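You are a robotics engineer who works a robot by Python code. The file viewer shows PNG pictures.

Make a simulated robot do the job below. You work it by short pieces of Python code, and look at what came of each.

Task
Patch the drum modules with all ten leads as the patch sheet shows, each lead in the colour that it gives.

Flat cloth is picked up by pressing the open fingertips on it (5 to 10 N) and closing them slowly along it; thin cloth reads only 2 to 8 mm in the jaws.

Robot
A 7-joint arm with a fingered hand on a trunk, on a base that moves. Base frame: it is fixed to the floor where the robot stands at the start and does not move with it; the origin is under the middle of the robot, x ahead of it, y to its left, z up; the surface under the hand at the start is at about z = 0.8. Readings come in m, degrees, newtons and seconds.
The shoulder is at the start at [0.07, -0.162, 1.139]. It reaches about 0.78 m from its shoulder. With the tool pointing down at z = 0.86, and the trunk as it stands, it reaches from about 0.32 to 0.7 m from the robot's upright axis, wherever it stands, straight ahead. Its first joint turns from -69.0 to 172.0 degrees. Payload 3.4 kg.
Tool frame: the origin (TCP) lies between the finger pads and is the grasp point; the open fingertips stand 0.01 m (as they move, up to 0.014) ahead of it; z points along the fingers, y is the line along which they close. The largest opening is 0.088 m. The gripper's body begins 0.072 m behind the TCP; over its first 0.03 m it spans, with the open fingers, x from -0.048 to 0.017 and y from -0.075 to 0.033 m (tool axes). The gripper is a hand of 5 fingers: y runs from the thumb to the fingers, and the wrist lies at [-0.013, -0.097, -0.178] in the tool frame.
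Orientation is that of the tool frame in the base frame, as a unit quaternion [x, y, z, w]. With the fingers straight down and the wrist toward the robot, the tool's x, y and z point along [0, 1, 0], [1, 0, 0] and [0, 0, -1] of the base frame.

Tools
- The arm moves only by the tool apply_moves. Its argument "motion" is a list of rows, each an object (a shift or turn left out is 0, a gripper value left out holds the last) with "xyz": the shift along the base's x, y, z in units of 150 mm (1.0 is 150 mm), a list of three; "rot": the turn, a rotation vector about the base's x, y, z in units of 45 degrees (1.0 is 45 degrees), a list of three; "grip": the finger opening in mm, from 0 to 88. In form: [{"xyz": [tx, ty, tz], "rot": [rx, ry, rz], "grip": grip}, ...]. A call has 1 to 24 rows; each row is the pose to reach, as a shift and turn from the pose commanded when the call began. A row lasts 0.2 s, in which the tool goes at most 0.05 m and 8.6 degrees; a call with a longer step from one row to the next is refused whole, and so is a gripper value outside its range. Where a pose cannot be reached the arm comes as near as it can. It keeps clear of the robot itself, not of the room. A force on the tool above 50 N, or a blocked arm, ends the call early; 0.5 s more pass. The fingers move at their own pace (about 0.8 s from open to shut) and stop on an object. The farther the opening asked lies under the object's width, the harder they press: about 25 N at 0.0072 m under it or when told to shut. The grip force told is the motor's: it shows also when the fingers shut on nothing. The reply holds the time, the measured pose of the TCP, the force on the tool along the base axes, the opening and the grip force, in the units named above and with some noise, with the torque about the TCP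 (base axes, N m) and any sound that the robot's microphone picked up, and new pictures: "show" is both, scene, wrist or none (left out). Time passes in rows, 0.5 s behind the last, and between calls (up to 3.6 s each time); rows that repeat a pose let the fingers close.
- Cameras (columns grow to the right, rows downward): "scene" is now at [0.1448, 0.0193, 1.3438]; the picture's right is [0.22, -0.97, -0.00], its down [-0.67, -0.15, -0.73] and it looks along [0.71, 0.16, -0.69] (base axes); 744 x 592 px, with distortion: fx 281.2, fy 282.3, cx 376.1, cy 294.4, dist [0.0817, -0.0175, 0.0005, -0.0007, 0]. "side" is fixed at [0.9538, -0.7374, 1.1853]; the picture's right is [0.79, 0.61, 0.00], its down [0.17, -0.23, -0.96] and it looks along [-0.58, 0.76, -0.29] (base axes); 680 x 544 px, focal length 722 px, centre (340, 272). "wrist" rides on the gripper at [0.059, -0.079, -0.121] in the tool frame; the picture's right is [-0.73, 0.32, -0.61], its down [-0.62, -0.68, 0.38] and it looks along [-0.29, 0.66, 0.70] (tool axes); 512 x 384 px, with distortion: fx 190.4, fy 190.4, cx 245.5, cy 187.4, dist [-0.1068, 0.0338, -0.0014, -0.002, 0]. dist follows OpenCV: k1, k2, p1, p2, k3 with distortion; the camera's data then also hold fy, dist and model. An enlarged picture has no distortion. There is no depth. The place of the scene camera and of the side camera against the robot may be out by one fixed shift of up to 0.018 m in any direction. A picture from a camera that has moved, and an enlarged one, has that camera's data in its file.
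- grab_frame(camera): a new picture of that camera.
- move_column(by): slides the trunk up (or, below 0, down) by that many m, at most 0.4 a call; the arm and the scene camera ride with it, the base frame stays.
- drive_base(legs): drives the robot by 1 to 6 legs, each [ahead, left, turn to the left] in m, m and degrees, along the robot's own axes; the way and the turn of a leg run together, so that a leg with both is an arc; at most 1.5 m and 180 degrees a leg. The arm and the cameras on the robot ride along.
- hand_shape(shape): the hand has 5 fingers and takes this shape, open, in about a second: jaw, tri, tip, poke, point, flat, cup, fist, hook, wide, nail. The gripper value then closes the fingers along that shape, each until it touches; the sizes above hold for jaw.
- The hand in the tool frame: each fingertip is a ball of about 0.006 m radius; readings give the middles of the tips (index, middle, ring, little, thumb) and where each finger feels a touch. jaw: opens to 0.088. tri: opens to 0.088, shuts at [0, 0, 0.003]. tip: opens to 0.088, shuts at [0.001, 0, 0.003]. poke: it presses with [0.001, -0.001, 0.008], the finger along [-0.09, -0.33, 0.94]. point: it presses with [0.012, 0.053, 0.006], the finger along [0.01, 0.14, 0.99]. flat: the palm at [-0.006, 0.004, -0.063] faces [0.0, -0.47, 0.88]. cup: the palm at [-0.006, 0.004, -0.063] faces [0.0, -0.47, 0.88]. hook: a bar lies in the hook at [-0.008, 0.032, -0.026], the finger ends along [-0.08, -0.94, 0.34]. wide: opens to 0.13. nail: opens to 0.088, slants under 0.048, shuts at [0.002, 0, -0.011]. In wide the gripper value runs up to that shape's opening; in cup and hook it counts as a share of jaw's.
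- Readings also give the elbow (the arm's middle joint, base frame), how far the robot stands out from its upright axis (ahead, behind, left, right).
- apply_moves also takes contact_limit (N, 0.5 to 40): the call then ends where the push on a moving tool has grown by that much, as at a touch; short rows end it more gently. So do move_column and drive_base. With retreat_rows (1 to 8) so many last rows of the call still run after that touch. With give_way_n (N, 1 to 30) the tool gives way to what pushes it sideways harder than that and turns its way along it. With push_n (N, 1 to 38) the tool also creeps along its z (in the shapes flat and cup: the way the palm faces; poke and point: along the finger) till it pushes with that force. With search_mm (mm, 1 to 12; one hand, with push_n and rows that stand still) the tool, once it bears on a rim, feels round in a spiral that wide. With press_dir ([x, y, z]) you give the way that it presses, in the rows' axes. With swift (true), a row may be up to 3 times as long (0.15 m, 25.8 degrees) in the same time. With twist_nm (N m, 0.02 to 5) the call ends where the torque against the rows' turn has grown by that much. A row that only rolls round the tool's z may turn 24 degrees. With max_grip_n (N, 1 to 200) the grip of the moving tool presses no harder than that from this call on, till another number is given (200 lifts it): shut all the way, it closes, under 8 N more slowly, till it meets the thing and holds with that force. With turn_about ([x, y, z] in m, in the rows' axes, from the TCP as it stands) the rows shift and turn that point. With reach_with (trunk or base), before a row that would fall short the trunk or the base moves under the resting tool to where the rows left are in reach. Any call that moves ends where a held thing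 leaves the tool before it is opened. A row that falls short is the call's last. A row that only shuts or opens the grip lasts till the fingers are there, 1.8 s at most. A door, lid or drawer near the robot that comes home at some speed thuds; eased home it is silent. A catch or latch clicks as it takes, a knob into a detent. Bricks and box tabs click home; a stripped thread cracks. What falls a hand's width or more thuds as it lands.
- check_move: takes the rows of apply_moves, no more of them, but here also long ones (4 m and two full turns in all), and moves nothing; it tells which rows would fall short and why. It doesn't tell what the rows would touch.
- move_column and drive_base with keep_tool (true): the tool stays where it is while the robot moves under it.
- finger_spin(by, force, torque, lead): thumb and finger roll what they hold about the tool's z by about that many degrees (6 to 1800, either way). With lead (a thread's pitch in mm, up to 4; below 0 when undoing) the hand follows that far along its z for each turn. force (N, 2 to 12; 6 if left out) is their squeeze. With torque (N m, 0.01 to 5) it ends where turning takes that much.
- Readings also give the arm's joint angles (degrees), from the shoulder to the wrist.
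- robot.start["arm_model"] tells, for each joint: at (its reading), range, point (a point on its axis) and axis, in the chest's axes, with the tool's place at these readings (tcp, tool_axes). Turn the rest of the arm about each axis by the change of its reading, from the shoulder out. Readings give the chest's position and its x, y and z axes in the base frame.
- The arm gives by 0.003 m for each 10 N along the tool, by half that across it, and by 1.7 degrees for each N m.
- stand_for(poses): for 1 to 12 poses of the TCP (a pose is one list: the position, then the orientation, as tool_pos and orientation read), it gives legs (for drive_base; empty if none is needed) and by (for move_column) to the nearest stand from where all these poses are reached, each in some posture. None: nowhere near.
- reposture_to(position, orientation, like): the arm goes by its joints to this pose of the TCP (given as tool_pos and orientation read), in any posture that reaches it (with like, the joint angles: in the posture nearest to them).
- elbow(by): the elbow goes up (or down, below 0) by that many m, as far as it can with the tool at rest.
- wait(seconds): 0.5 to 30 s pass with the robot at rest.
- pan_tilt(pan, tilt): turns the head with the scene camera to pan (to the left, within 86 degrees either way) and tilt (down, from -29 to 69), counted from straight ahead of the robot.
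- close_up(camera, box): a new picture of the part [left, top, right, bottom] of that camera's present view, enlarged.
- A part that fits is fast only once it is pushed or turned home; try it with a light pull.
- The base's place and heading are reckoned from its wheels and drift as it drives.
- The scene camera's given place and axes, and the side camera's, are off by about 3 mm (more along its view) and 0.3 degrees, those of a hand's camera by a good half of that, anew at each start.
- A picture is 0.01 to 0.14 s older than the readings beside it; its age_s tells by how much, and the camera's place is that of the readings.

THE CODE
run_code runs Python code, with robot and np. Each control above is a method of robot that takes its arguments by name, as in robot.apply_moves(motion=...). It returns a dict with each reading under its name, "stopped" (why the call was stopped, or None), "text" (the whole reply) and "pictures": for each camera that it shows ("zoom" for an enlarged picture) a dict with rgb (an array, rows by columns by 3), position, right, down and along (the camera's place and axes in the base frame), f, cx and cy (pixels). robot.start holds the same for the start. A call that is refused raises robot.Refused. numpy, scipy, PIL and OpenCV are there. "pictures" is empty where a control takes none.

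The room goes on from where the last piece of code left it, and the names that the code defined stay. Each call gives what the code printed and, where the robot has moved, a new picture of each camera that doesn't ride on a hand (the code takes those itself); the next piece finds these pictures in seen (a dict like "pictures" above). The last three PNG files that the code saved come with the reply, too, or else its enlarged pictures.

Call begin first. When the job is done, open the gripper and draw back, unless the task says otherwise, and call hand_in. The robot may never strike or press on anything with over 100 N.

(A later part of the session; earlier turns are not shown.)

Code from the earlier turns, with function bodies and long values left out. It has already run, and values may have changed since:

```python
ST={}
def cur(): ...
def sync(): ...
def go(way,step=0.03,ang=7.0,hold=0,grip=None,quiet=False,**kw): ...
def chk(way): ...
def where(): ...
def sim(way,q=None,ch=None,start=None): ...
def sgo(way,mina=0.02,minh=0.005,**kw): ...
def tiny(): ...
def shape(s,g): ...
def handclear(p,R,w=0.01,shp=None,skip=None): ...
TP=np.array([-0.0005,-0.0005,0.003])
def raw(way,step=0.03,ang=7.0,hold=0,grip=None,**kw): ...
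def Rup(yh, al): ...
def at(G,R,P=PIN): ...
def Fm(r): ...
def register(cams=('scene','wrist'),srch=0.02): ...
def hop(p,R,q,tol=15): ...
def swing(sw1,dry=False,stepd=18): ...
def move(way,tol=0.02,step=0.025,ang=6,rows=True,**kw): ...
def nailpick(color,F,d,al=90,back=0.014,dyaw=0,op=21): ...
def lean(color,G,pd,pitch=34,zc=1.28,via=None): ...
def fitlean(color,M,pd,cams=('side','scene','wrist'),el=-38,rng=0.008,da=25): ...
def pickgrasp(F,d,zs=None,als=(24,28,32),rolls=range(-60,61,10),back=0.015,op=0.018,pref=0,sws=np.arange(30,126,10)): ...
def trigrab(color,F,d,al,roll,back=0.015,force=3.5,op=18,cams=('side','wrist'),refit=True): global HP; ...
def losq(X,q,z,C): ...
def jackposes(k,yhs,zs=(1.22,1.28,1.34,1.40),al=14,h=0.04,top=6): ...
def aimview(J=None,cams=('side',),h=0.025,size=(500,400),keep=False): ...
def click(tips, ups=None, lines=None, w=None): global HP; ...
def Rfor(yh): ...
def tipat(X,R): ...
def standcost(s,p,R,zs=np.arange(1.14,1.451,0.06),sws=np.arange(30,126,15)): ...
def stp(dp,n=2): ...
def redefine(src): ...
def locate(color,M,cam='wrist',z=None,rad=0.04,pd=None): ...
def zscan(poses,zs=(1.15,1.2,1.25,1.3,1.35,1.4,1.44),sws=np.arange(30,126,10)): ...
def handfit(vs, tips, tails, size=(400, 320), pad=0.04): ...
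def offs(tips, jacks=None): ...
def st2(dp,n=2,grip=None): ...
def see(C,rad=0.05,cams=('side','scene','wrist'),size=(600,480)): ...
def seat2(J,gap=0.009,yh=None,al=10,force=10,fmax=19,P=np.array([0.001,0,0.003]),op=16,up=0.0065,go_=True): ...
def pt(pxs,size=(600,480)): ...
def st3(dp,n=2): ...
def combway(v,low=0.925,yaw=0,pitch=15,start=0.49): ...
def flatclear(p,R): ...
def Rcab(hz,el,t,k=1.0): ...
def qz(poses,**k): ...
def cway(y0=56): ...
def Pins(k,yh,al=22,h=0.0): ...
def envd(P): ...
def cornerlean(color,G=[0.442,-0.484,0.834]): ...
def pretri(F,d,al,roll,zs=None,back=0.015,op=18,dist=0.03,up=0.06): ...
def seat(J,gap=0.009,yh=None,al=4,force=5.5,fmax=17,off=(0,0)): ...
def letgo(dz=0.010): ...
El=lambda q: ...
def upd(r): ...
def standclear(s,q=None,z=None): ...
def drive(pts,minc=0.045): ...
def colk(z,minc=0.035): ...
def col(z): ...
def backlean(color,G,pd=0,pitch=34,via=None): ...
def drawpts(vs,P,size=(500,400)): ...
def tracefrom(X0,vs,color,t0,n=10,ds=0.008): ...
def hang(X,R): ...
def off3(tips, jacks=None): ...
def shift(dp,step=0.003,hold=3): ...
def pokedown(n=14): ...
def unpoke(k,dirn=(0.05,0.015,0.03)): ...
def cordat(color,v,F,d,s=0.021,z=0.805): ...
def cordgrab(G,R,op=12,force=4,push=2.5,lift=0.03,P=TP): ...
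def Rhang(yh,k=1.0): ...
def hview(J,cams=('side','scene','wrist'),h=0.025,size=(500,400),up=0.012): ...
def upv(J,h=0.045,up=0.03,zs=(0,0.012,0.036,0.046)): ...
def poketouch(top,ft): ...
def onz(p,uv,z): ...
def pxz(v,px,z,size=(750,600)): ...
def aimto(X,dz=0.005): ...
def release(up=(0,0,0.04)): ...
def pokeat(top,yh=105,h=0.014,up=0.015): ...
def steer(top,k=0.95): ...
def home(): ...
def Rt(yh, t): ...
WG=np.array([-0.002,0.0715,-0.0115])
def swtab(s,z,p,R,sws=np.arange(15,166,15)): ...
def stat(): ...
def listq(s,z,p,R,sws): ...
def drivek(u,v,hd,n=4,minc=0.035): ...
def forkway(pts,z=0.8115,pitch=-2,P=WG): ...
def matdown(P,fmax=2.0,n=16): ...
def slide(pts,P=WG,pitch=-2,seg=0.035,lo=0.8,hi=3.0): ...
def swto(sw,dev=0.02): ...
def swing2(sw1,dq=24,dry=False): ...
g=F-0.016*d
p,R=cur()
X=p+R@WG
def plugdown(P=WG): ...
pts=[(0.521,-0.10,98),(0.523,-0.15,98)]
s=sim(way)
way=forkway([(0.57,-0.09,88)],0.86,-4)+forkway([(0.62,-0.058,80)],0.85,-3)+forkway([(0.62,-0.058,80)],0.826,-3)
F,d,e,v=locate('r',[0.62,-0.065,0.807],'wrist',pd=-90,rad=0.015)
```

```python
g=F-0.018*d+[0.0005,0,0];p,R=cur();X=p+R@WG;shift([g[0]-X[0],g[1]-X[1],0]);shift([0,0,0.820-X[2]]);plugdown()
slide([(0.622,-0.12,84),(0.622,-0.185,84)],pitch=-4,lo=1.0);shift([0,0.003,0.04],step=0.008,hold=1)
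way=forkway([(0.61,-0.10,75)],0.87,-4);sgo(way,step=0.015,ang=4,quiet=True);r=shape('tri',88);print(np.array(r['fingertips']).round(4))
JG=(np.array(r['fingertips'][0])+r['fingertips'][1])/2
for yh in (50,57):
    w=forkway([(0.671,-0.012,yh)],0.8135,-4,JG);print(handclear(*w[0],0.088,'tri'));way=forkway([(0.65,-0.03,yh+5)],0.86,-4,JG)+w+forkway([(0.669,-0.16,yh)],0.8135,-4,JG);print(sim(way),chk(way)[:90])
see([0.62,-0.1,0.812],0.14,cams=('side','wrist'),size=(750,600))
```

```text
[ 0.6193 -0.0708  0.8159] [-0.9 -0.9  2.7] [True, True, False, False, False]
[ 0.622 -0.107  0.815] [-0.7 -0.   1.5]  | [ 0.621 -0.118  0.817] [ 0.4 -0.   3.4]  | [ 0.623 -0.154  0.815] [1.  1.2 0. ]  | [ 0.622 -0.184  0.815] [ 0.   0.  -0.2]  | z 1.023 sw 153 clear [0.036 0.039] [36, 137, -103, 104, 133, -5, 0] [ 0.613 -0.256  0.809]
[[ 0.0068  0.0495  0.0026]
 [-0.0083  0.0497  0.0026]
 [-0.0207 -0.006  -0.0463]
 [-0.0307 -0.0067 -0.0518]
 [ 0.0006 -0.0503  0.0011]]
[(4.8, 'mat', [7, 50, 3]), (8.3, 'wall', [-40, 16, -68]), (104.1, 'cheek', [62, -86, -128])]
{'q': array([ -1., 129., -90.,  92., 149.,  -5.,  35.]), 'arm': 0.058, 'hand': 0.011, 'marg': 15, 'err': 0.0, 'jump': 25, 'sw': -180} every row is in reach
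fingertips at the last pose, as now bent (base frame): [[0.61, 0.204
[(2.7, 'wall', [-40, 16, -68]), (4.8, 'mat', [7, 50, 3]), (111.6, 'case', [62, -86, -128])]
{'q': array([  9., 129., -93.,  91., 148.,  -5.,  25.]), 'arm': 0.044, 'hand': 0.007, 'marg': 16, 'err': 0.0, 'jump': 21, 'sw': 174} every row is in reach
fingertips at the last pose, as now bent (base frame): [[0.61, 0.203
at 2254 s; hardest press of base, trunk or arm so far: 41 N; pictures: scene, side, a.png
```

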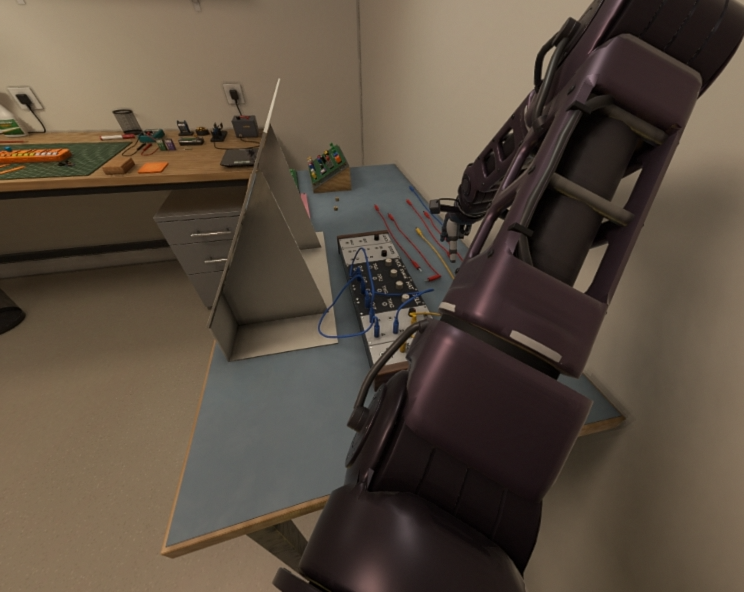

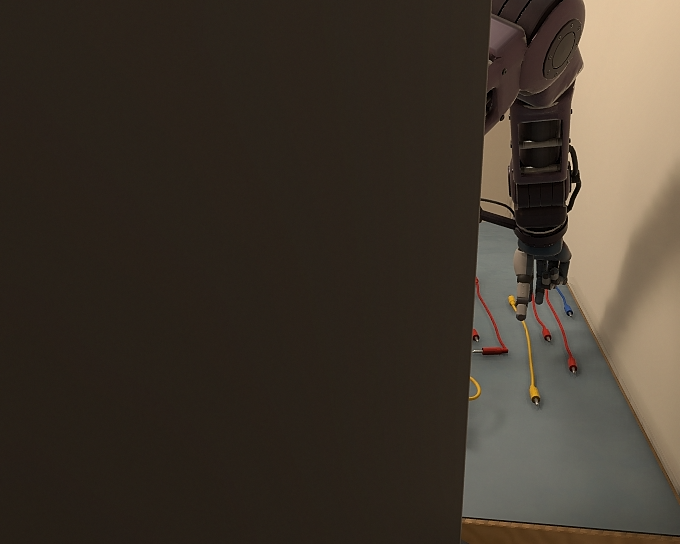

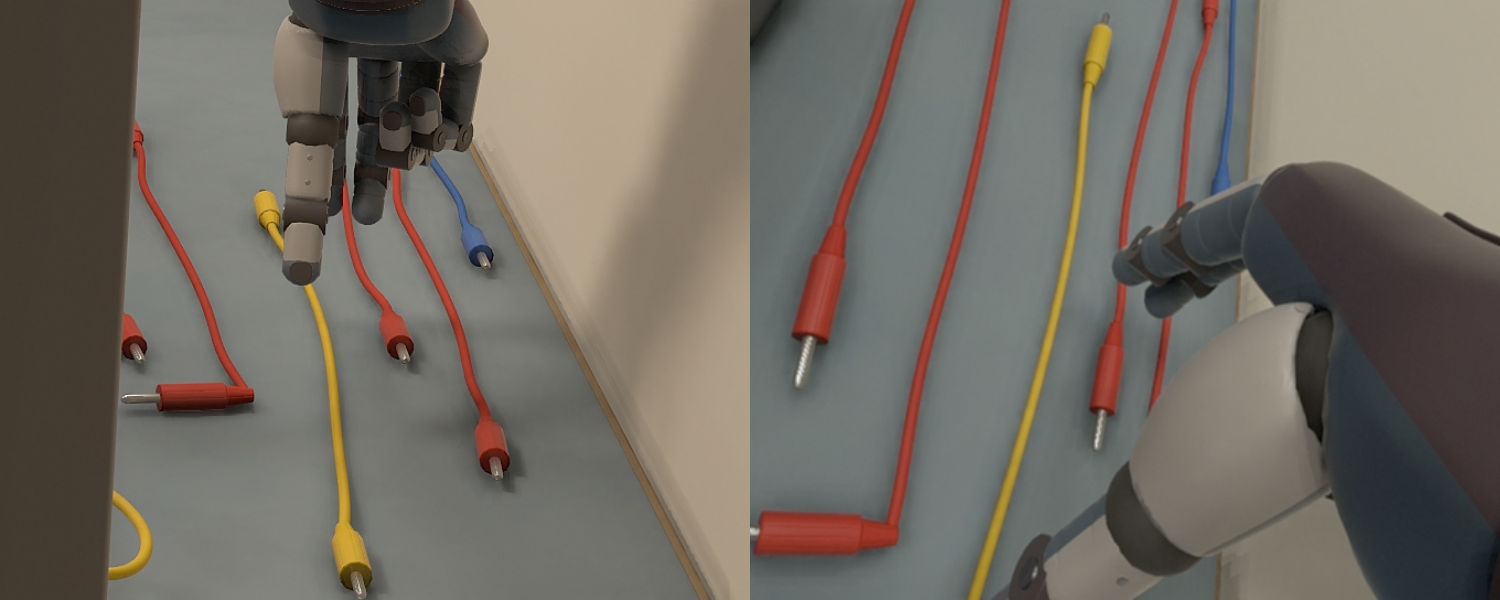

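```python
way=forkway([(0.645,-0.03,55)],0.86,-4,JG)+forkway([(0.664,-0.013,47)],0.84,-4,JG)+forkway([(0.669,-0.013,47)],0.827,-4,JG);print(sim(way))
go(way,step=0.008,ang=3,hold=2,contact_limit=4);stat()
F,d,e,v=locate('b',[0.671,-0.018,0.807],'wrist',pd=-90,rad=0.015);p,R=cur();print(p+R@JG,handclear(p,R,0.088,'tri'))
see([0.67,-0.02,0.83],0.06,cams=('side','wrist'),size=(750,600))
```

```text
{'q': array([-24., 103., -46.,  29., 143., -45.,  31.]), 'arm': 0.065, 'hand': 0.015, 'marg': 17, 'err': 0.0, 'jump': 13, 'sw': 161}
t=2260 tcp [ 0.6336 -0.0456  0.8305] F [0.1 0.3 1.2] w 0.0847 g 0.0 elb [ 0.488 -0.36   1.056] q [-18, 101, -42, 28, 132, -47, 34] 
z 1.023 sw 151 clear [0.065 0.015] [-18, 101, -42, 28, 132, -47, 34] [ 0.634 -0.046  0.83 ]
plug mid [ 0.6698 -0.0234  0.807 ] ang -90.7 err 0.19
[ 0.6679 -0.0102  0.8244] [(13.8, 'wall', [-40, 16, -68]), (15.7, 'mat', [-8, 50, 3]), (109.5, 'cheek', [62, -86, -128])]
at 2260 s; hardest press of base, trunk or arm so far: 41 N; pictures: scene, side, a.png
```

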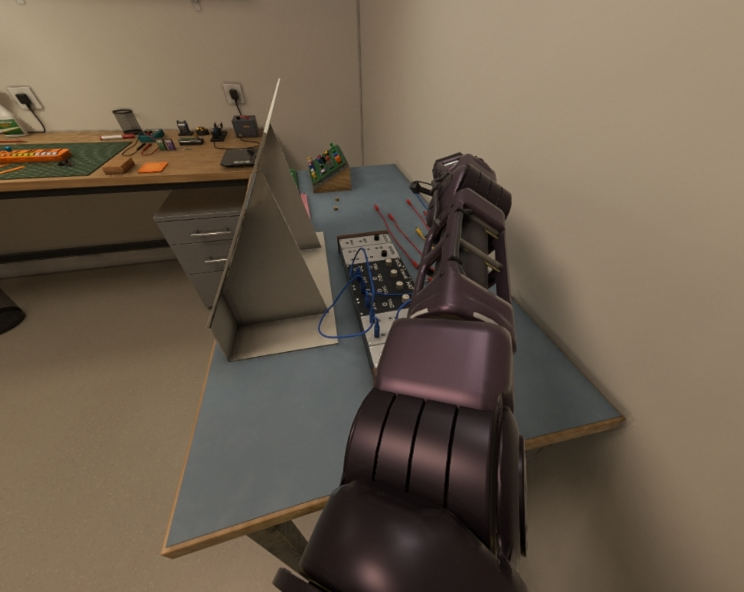

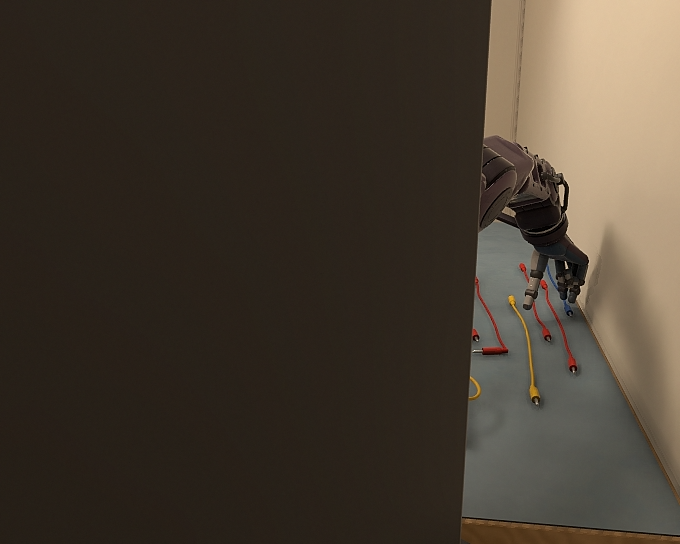

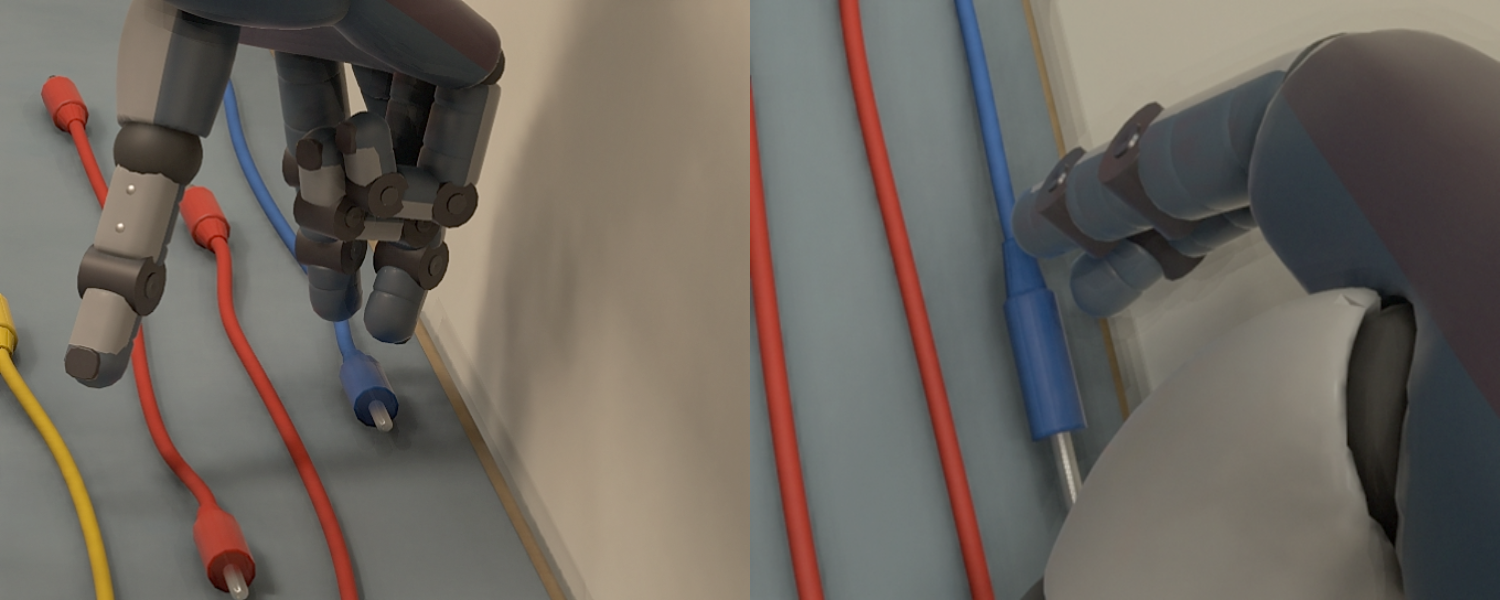

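```python
g=F-0.013*d;p,R=cur();X=p+R@JG;shift([g[0]-X[0],g[1]-X[1],0]);shift([0,0,0.820-X[2]]);plugdown(JG)
slide([(0.668,-0.07,47)],P=JG,pitch=-4,seg=0.025,lo=1.5,hi=3.8)
see([0.668,-0.075,0.82],0.05,cams=('side','wrist'),size=(750,600))
```

```text
[ 0.6713 -0.0254  0.818 ] [-0.3 -1.   3.3] [True, False, False, False, False]
[ 0.67  -0.051  0.817] [-0.3  0.2 -0.4]  | [ 0.666 -0.068  0.816] [-0.2 -0.2  0.8]  | z 1.023 sw 169 clear [0.067 0.017] [-2, 117, -75, 64, 139, -26, 44] [ 0.632 -0.104  0.822]
at 2270 s; hardest press of base, trunk or arm so far: 41 N; pictures: scene, side, a.png
```

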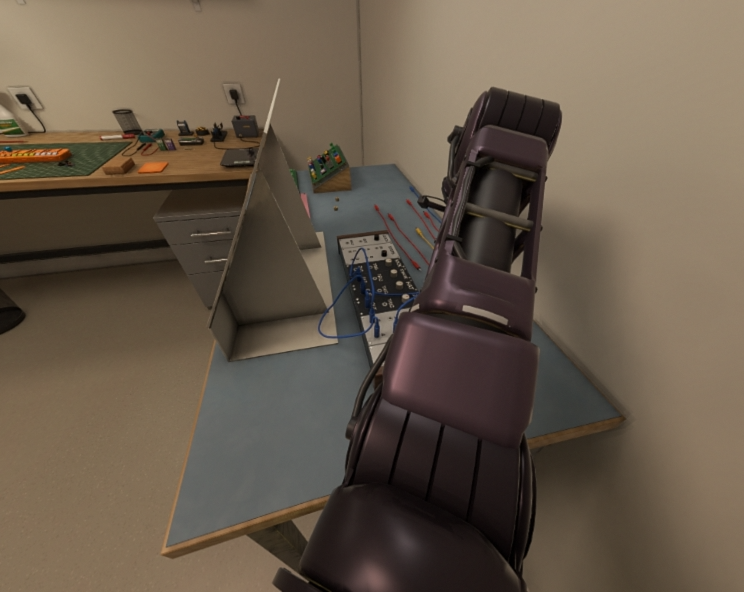

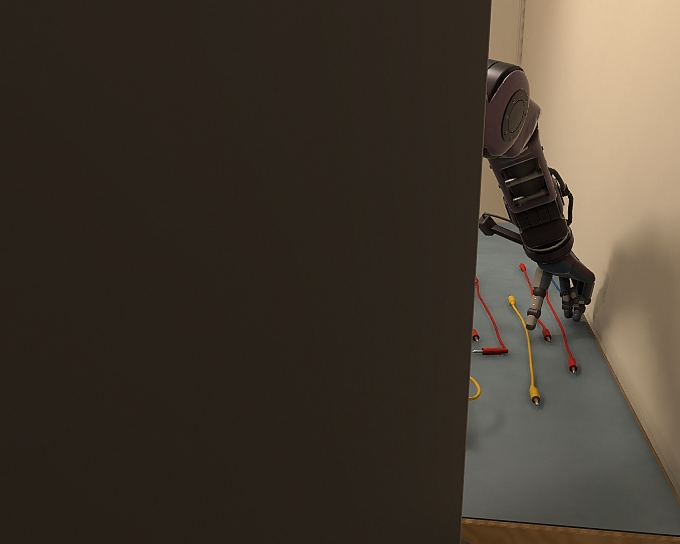

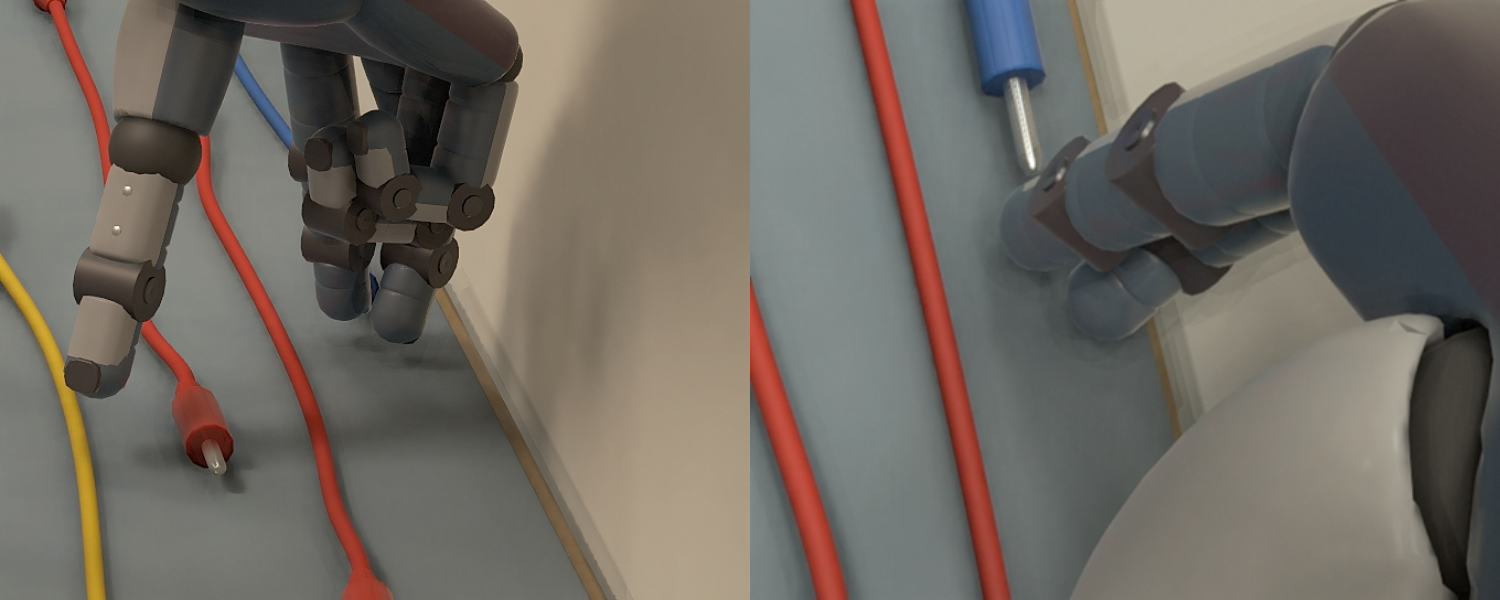

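```python
shift([0,0,0.014],step=0.005,hold=1)
way=forkway([(0.669,-0.004,50)],0.829,-2,JG);print(sim(way),chk(way)[:100]);go(way,step=0.008,ang=3,hold=2,contact_limit=4);stat()
F,d,e,v=locate('b',[0.671,-0.03,0.807],'wrist',pd=-90,rad=0.015);p,R=cur();print(F-0.034*d,p+R@JG,handclear(p,R,0.088,'tri'))
see([0.67,-0.01,0.815],0.035,cams=('side','wrist'),size=(750,600))
```

```text
{'q': array([-14., 101., -45.,  29., 130., -44.,  32.]), 'arm': 0.064, 'hand': 0.015, 'marg': 26, 'err': 0.0, 'jump': 20, 'sw': 149} every row is in reach
fingertips at the last pose, as now bent (base frame): [[0.527, 0.337, 0.824],
t=2275 tcp [ 0.6378 -0.0381  0.8317] F [0.1 0.1 0.2] w 0.0819 g 0.1 elb [ 0.493 -0.359  1.054] q [-14, 100, -42, 28, 128, -45, 32] 
z 1.023 sw 147 clear [0.064 0.015] [-14, 100, -42, 28, 128, -45, 32] [ 0.638 -0.038  0.832]
plug mid [ 0.6704 -0.0269  0.807 ] ang -91.7 err 0.14
[ 0.671  -0.0049  0.807 ] [ 0.6703 -0.0008  0.8274] [(10.9, 'wall', [-40, 16, -68]), (18.6, 'mat', [7, 50, 3]), (108.6, 'cheek', [62, -86, -128])]
at 2275 s; hardest press of base, trunk or arm so far: 41 N; pictures: scene, side, a.png
```

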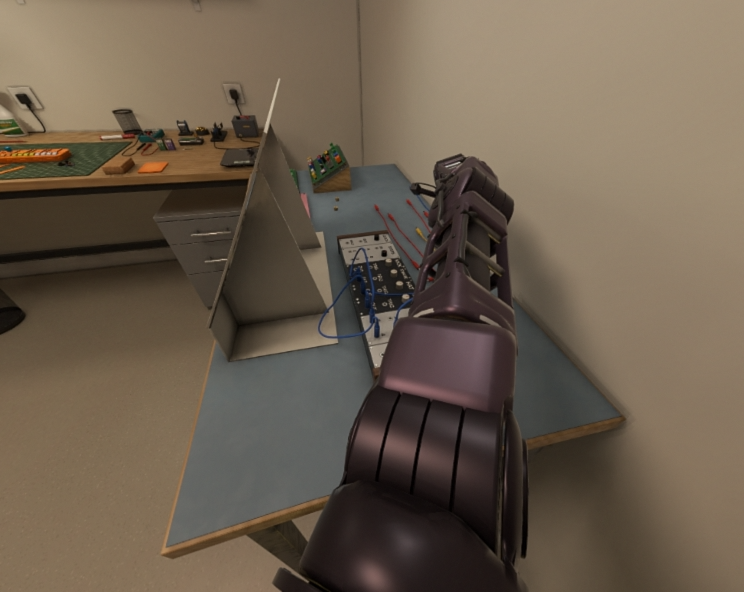

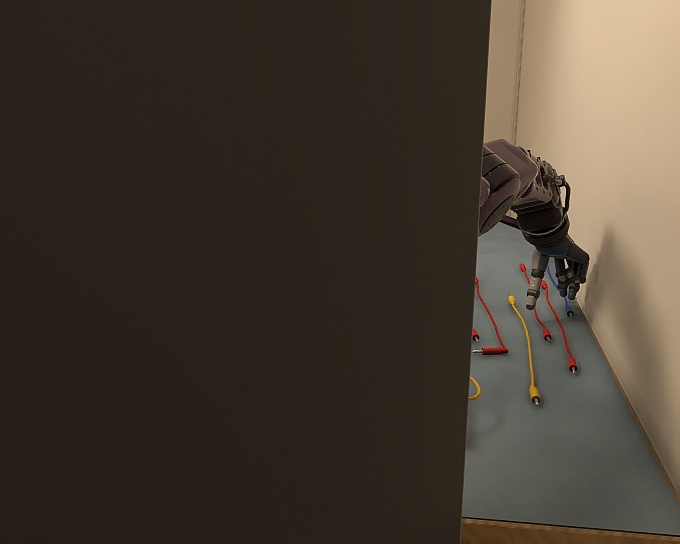

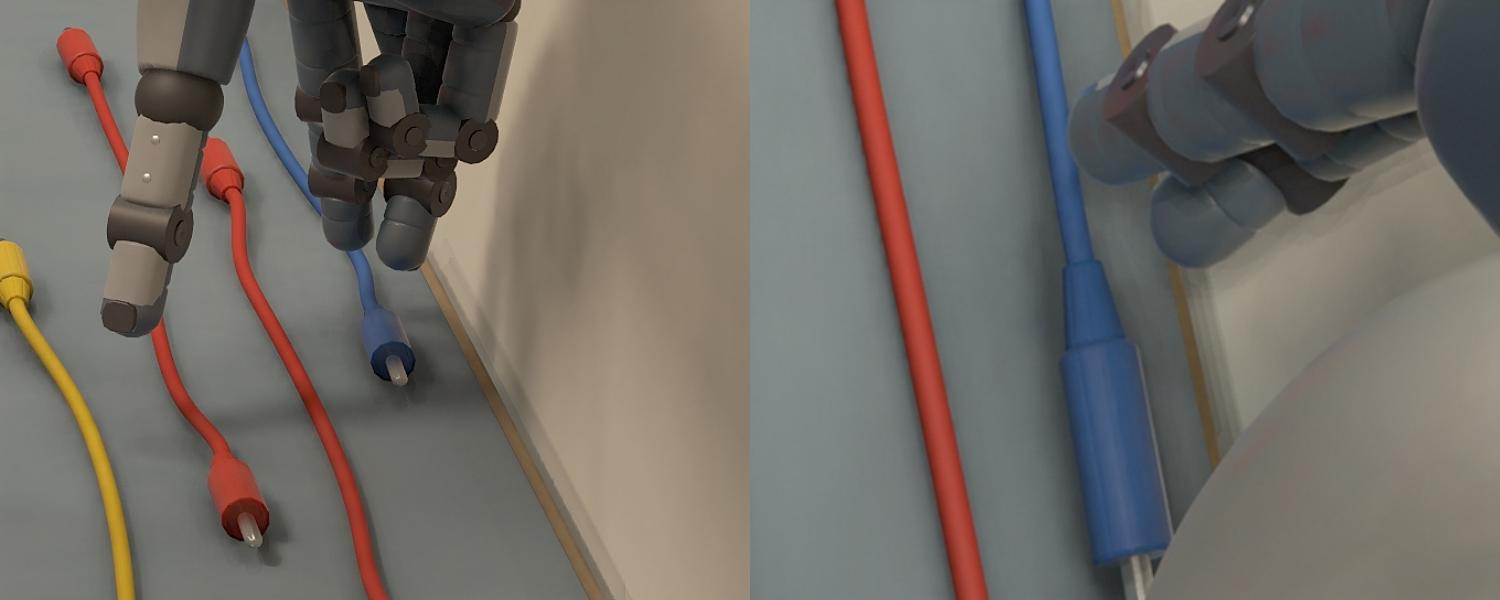

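```python
p,R=ST['cmd'];X=p+R@JG;raw([at([X[0]-0.001,X[1]-0.001,0.821],Rt(50,-3),JG)],step=0.003,hold=1);matdown(JG)
slide([(0.669,-0.045,52)],P=JG,pitch=-4,seg=0.015,lo=1.5,hi=3.8)
see([0.668,-0.06,0.82],0.05,cams=('side','wrist'),size=(750,600))
```

```text
down [ 0.6679 -0.0005  0.8142] [1.5 0.9 2.8] [False, True, False, False, False]
[ 0.668 -0.017  0.812] [-1.8  1.1  1.3]  | [ 0.668 -0.033  0.812] [1.4 0.7 1.6]  | [ 0.669 -0.043  0.812] [0.8 2.2 4.4]  | z 1.022 sw 162 clear [0.057 0.013] [2, 111, -73, 54, 138, -30, 35] [ 0.638 -0.081  0.818]
at 2285 s; hardest press of base, trunk or arm so far: 41 N; pictures: scene, side, a.png
```

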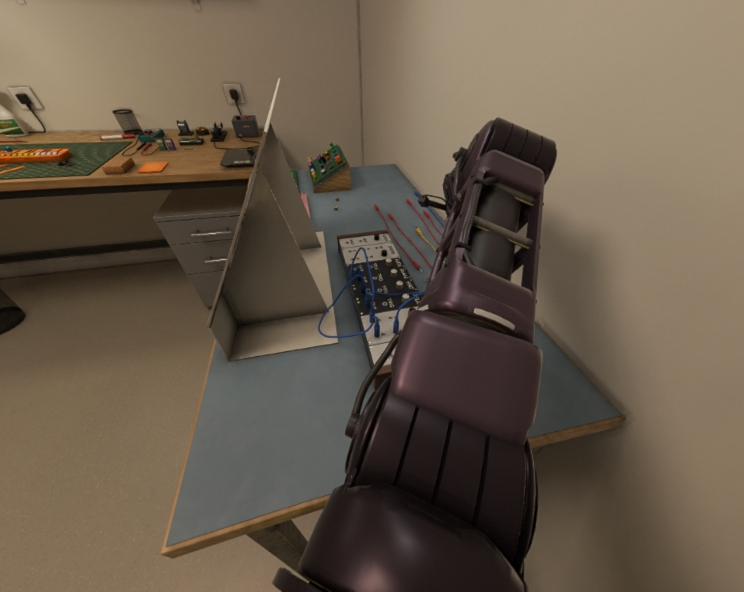

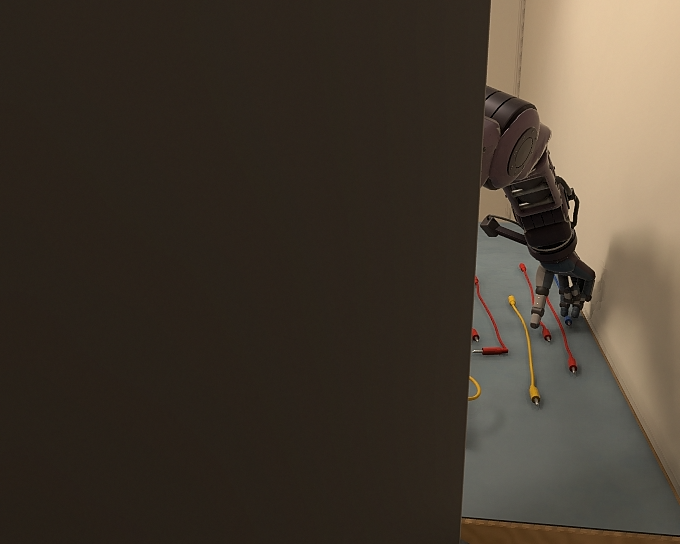

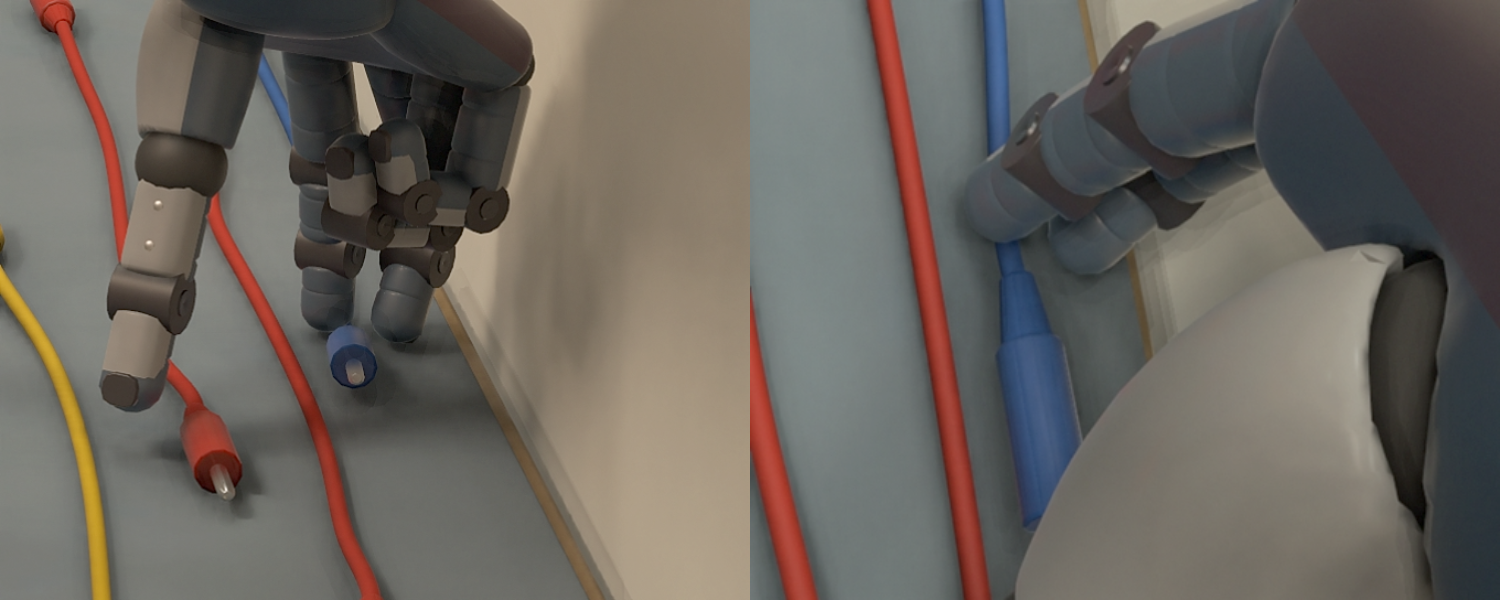

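```python
slide([(0.667,-0.08,48),(0.667,-0.19,48)],P=JG,pitch=-6.5,seg=0.025,lo=1.2,hi=3.5)
shift([-0.01,0.003,0.045],step=0.008,hold=1);stat()
see([0.6,-0.14,0.812],0.16,cams=('side','wrist'),size=(750,600))
```

```text
[ 0.667 -0.069  0.813] [0.7 0.5 2.9]  | [ 0.667 -0.078  0.813] [0.5 0.8 3.1]  | [ 0.667 -0.104  0.812] [0.5 0.5 1.6]  | [ 0.667 -0.129  0.813] [ 0.9  0.  -0.7]  | [ 0.667 -0.153  0.811] [-0.3  0.9  2.3]  | [ 0.667 -0.18   0.812] [0.1 0.  0.4]  | [ 0.666 -0.188  0.811] [0.2 0.5 1. ]  | z 1.022 sw 179 clear [0.06  0.015] [3, 132, -92, 97, 138, -5, 46] [ 0.633 -0.224  0.819]
z 1.022 sw 174 clear [0.069 0.024] [6, 138, -90, 98, 137, -13, 45] [ 0.623 -0.221  0.863]
at 2297 s; hardest press of base, trunk or arm so far: 41 N; pictures: scene, side, a.png
```

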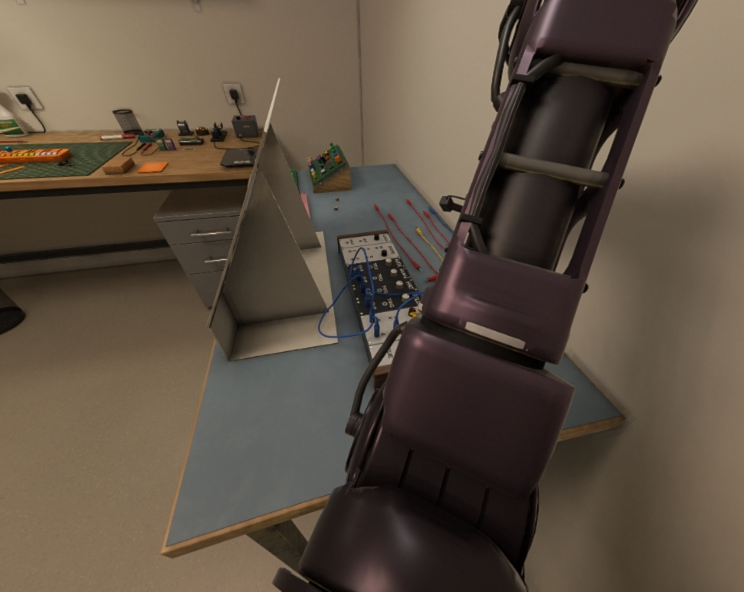

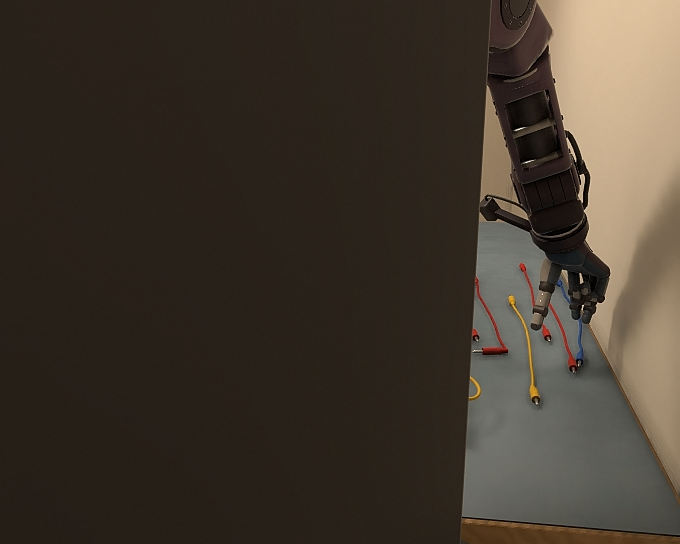

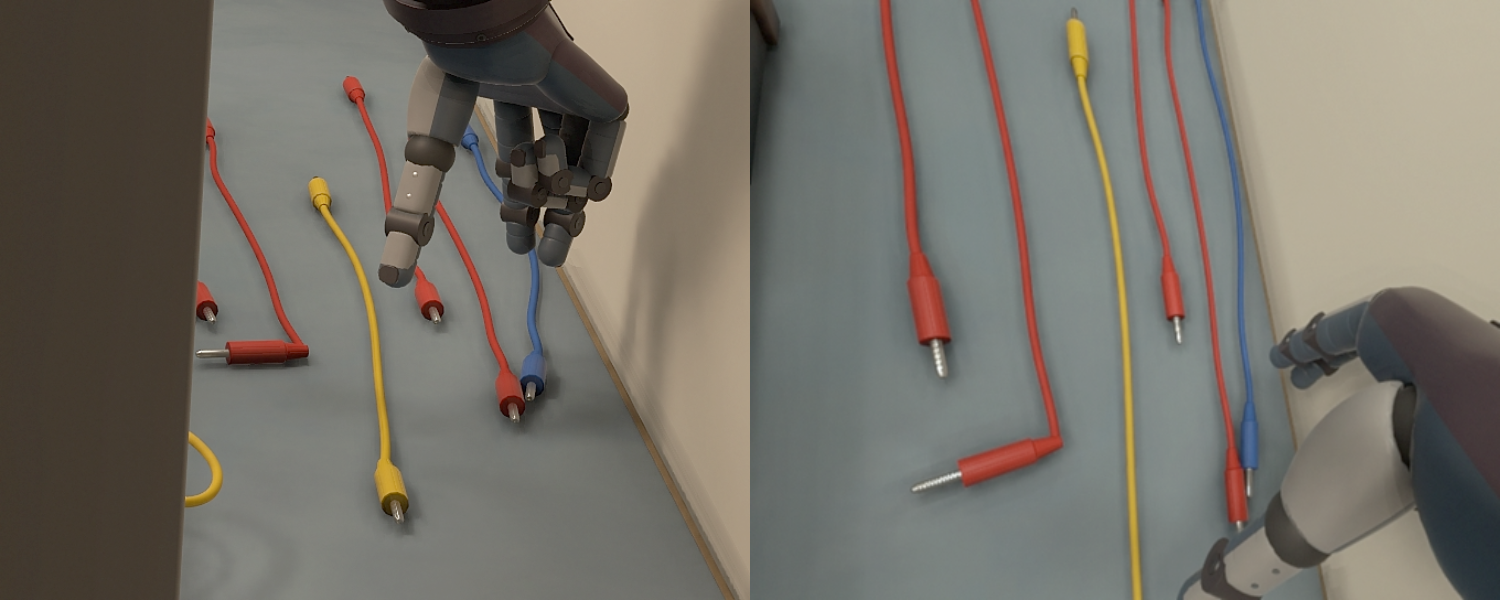

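```python
way=[(np.array([0.58,-0.17,0.88]),Rt(65,0)),(np.array([0.54,-0.13,0.90]),Rt(80,0))];print(sim(way));sgo(way,step=0.015,ang=4,quiet=True,grip=14);stat()
colk(1.10);stat()
drivek(0.20,-0.795,112,n=5);tiny()
```

```text
{'q': array([ 16., 133., -73.,  89., 126., -20.,  25.]), 'arm': 0.081, 'hand': 0.041, 'marg': 9, 'err': 0.0, 'jump': 5, 'sw': 151}
z 1.022 sw 152 clear [0.119 0.106] [15, 133, -73, 89, 127, -19, 25] [ 0.539 -0.129  0.9  ]
z 1.101 sw 163 clear [0.118 0.107] [5, 126, -76, 90, 124, -4, 33] [ 0.539 -0.127  0.898]
[  0.283  -0.797 137.571] z 1.100 sw 160 clear [0.116 0.106] [-2, 124, -64, 88, 121, -6, 34] [ 0.539 -0.13   0.899]
[  0.252  -0.793 131.371] z 1.103 sw 156 clear [0.115 0.11 ] [-8, 122, -53, 85, 118, -10, 34] [ 0.542 -0.13   0.898]
[  0.245  -0.796 124.571] z 1.102 sw 153 clear [0.115 0.109] [-19, 122, -36, 82, 114, -14, 36] [ 0.544 -0.131  0.9  ]
[  0.218  -0.799 118.771] z 1.101 sw 146 clear [0.114 0.108] [-27, 119, -21, 78, 112, -19, 32] [ 0.546 -0.131  0.899]
[  0.207  -0.793 114.071] z 1.102 sw 144 clear [0.114 0.11 ] [-36, 121, -10, 75, 112, -21, 31] [ 0.546 -0.132  0.899]
clock: 2311.7
tool_pos: [0.4991, 0.1603, 0.8952]
orientation: [-0.189, 0.982, -0.002, 0.004]
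force: [1.2, 0.8, -0.2]
wrist_torque: [0.01, 0.01, -0.01]
grip_width: 0.0127
grasp_force: 0.1
shape: tri
fingertips: [[0.0074, 0.012, 0.0045], [-0.007, 0.0136, 0.0039], [-0.0207, -0.006, -0.0463], [-0.0307, -0.0067, -0.0518], [-0.0006, -0.0136, 0.0028]]
joint angles: [-35.6, 120.6, -10.4, 75.2, 112.3, -20.8, 30.8]
elbow: [0.6567, -0.1299, 1.2094]
trunk travel left (down, up): [-0.586, 0.354]
robot x, y, heading: [0.5646, -0.5818, 146.2]
stands out: [0.507, 0.261, 0.261, 0.635]
chest position: [0.5658, -0.5817, 1.1]
chest axes: [[-0.8304, 0.5572, -0.0004], [-0.5572, -0.8304, 0.0027], [0.0012, 0.0024, 1.0]]
head pan, tilt: [-68.0, 41.9]
hardest press of base, trunk or arm so far: 41 N
stops so far: 5
stopped in leg 1: the robot was blocked (the scanner: something stands in the base's way); the commanded pose is now the measured one
Traceback (most recent call last):
  File "code418", line 3, in <module>
    drivek(0.20,-0.795,112,n=5);tiny()
    ~~~~~~^^^^^^^^^^^^^^^^^^^^^
  File "code385", line 12, in drivek
    if r['stopped'] or np.linalg.norm(cur()[0]-cmd[0])>0.015: print(r['text']);raise RuntimeError('drive stopped')
                                                                               ^^^^^^^^^^^^^^^^^^^^^^^^^^^^^^^^^^^
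RuntimeError: drive stopped
at 2312 s; hardest press of base, trunk or arm so far: 41 N; pictures: scene, side
```

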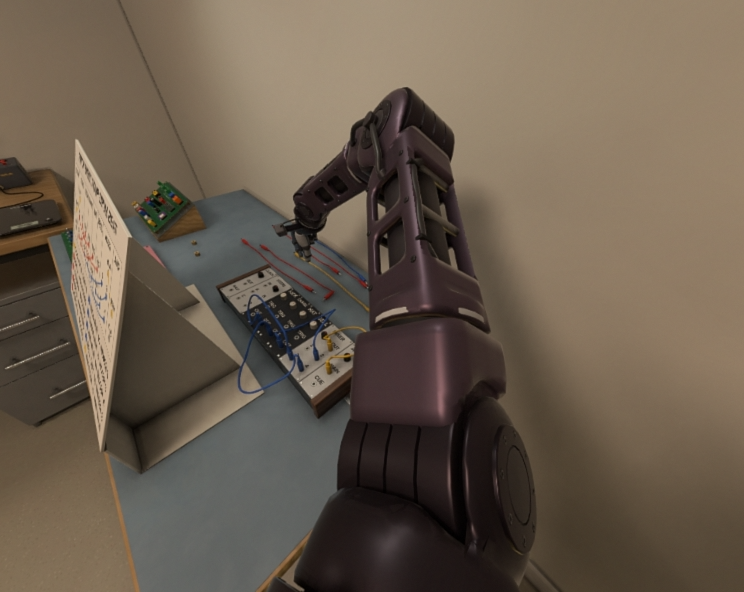

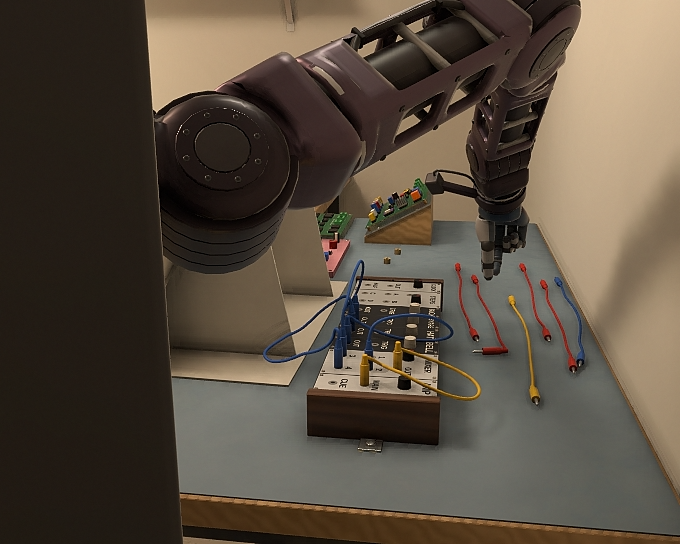

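```python
upd(robot.pan_tilt(pan=-46,tilt=45));sync();register();print(where());stat()
F,d,e,v=locate('r',[0.54,-0.20,0.807],'wrist',pd=180,rad=0.02)
G,hd=cordat('r',v,F,d,s=0.024);print(G,hd)
for yh in (10,135,145,155):
    R=Rup(yh,0);P=at(G,R,TP);print(yh,handclear(*P,0.012,'tri'));zscan([P,at(G+[0,0,0.05],R,TP)],zs=(1.1,1.2,1.28),sws=np.arange(40,170,10))
see([0.56,-0.17,0.81],0.07,cams=('scene','wrist'),size=(750,600));drawpts(ST['vs'],[G,F],(750,600))
```

```text
drift du,dv mm [-4.95  4.18] deg 0.72 n 22 med res 0.03
scene 22 drift du,dv mm [ 0.01 -0.03] deg -0.00 n 22 med res 0.02
wrist 6 drift du,dv mm [0.71 1.51] deg -0.01 n 6 med res 0.04
drift du,dv mm [0.08 0.08] deg -0.05 n 28 med res 0.13
[  0.2086  -0.7906 114.7429]
z 1.102 sw 144 clear [0.119 0.107] [-36, 121, -10, 75, 112, -21, 31] [ 0.539 -0.126  0.899]
plug mid [ 0.5446 -0.2     0.807 ] ang -167.2 err 0.30
cord [ 0.5611 -0.1717] heading away 100
[ 0.5611 -0.1717  0.805 ] 100.19231600618592
10 [(-4.0, 'mat', [0, -12, 3]), (44.2, 'case', [-12, -30, -100]), (55.3, 'knob', [-12, -41, -113])]
0.32 1.28 130 [55, 46, -108, 26, 74, -52, 108] marg 13 arm 0.112
0.57 1.2 120 [68, 62, -107, 55, 62, -65, 117] marg 11 arm 0.111
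1.24 1.1 150 [-64, 125, 9, 70, 90, -55, 120] marg 1 arm 0.114
135 [(-4.0, 'mat', [0, -12, 3]), (21.8, 'wall', [-13, -97, -178]), (51.4, 'case', [7, 25, -40])]
2.49 1.1 110 [65, 79, -89, 46, 141, -54, -74] marg 23 arm 0.03
145 [(-4.0, 'mat', [0, -12, 3]), (12.7, 'wall', [-13, -97, -178]), (49.5, 'case', [7, 25, -40])]
3.77 1.1 120 [76, 73, -108, 33, -25, 65, 90] marg 15 arm 0.025
155 [(-4.0, 'mat', [0, -12, 3]), (6.2, 'wall', [-13, -97, -178]), (48.4, 'case', [7, 26, -43])]
at 2313 s; hardest press of base, trunk or arm so far: 41 N; pictures: scene, side, a.png
```

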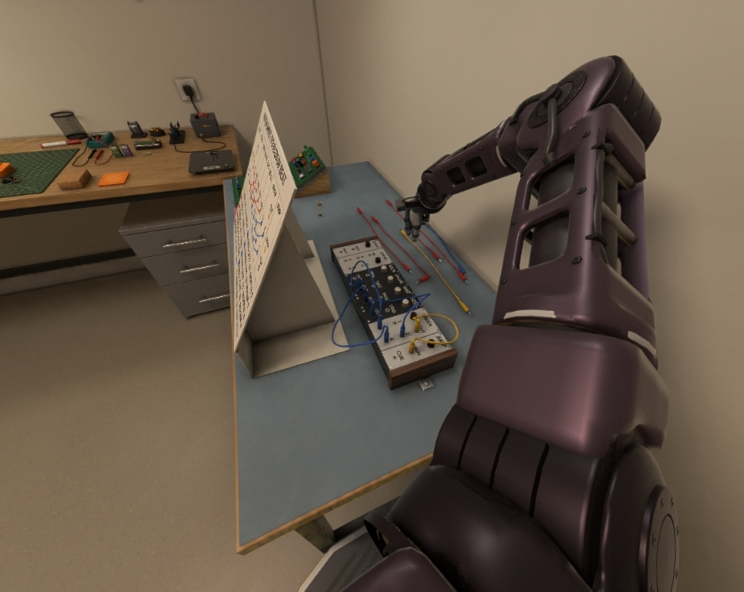

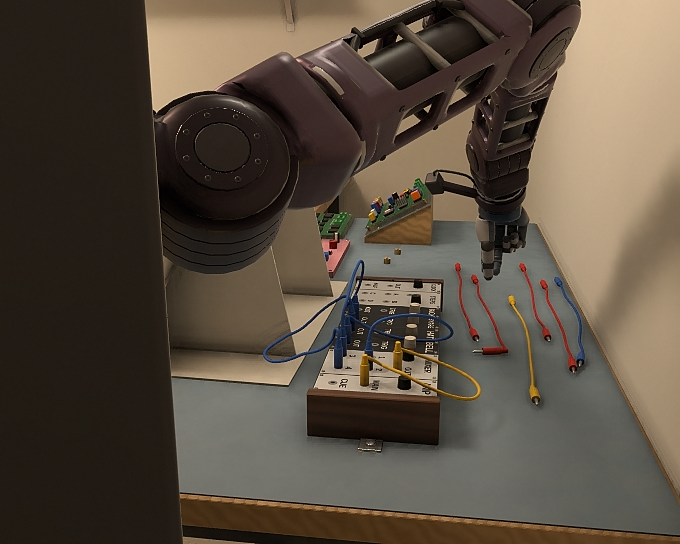

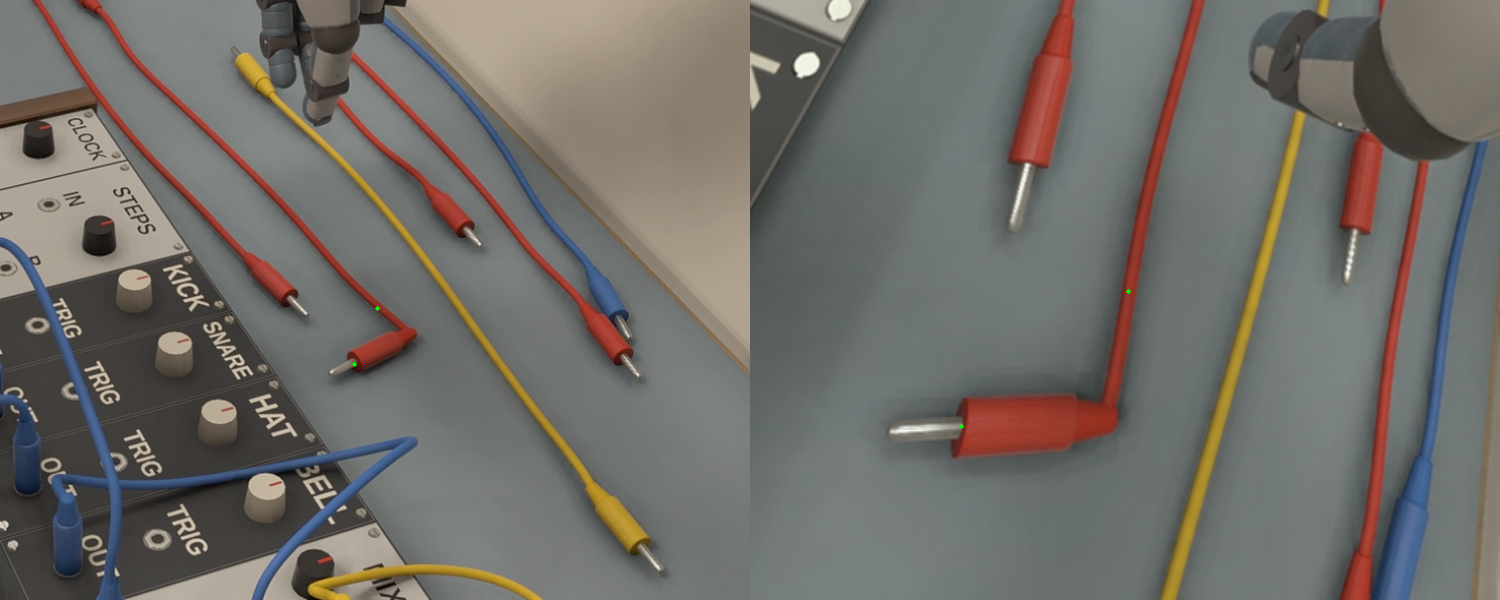

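```python
F,d,e,v=locate('r',[0.523,-0.15,0.807],'wrist',pd=-85,rad=0.015)
G,hd=cordat('r',v,F,d,s=0.024);R=Rup(hd-90+5,0);P=at(G,R,TP);print(G,hd,handclear(*P,0.012,'tri'))
s=where()
for z in (1.10,1.16):
    print(z);listq(s,z,*P,[90,105,120,135])
print('now');listq(s,1.10,np.array([0.53,-0.13,0.93]),Rt(70,0),[60,75,90,105,120])
```

```text
plug mid [ 0.5234 -0.1422  0.807 ] ang -80.8 err 0.28
code305:5: RuntimeWarning: Mean of empty slice.
  ok=(lab[ys,xs]==k)&(off>0.007);a=X[ok&(abs(r_-s)<0.002)].mean(0);t=X[ok&(abs(r_-s-0.006)<0.002)].mean(0)-X[ok&(abs(r_-s+0.006)<0.002)].mean(0)
numpy/_core/_methods.py:136: RuntimeWarning: invalid value encountered in divide
  ret = um.true_divide(
cord [nan nan] heading away nan
Traceback (most recent call last):
  File "code420", line 2, in <module>
    G,hd=cordat('r',v,F,d,s=0.024);R=Rup(hd-90+5,0);P=at(G,R,TP);print(G,hd,handclear(*P,0.012,'tri'))
                                                                            ~~~~~~~~~^^^^^^^^^^^^^^^^
  File "code60", line 25, in handclear
    'knob':np.min([cyl(P,k,0.0075,0.84,0.862) for k in KN],axis=0),'wall':0.698-P[:,0],'sheet':SHEET.query(P)[0]-0.004}
                                                                                               ~~~~~~~~~~~^^^
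ValueError: 'x' must be finite, check for nan or inf values
at 2313 s; hardest press of base, trunk or arm so far: 41 N; pictures: 3200_zoom.png
```

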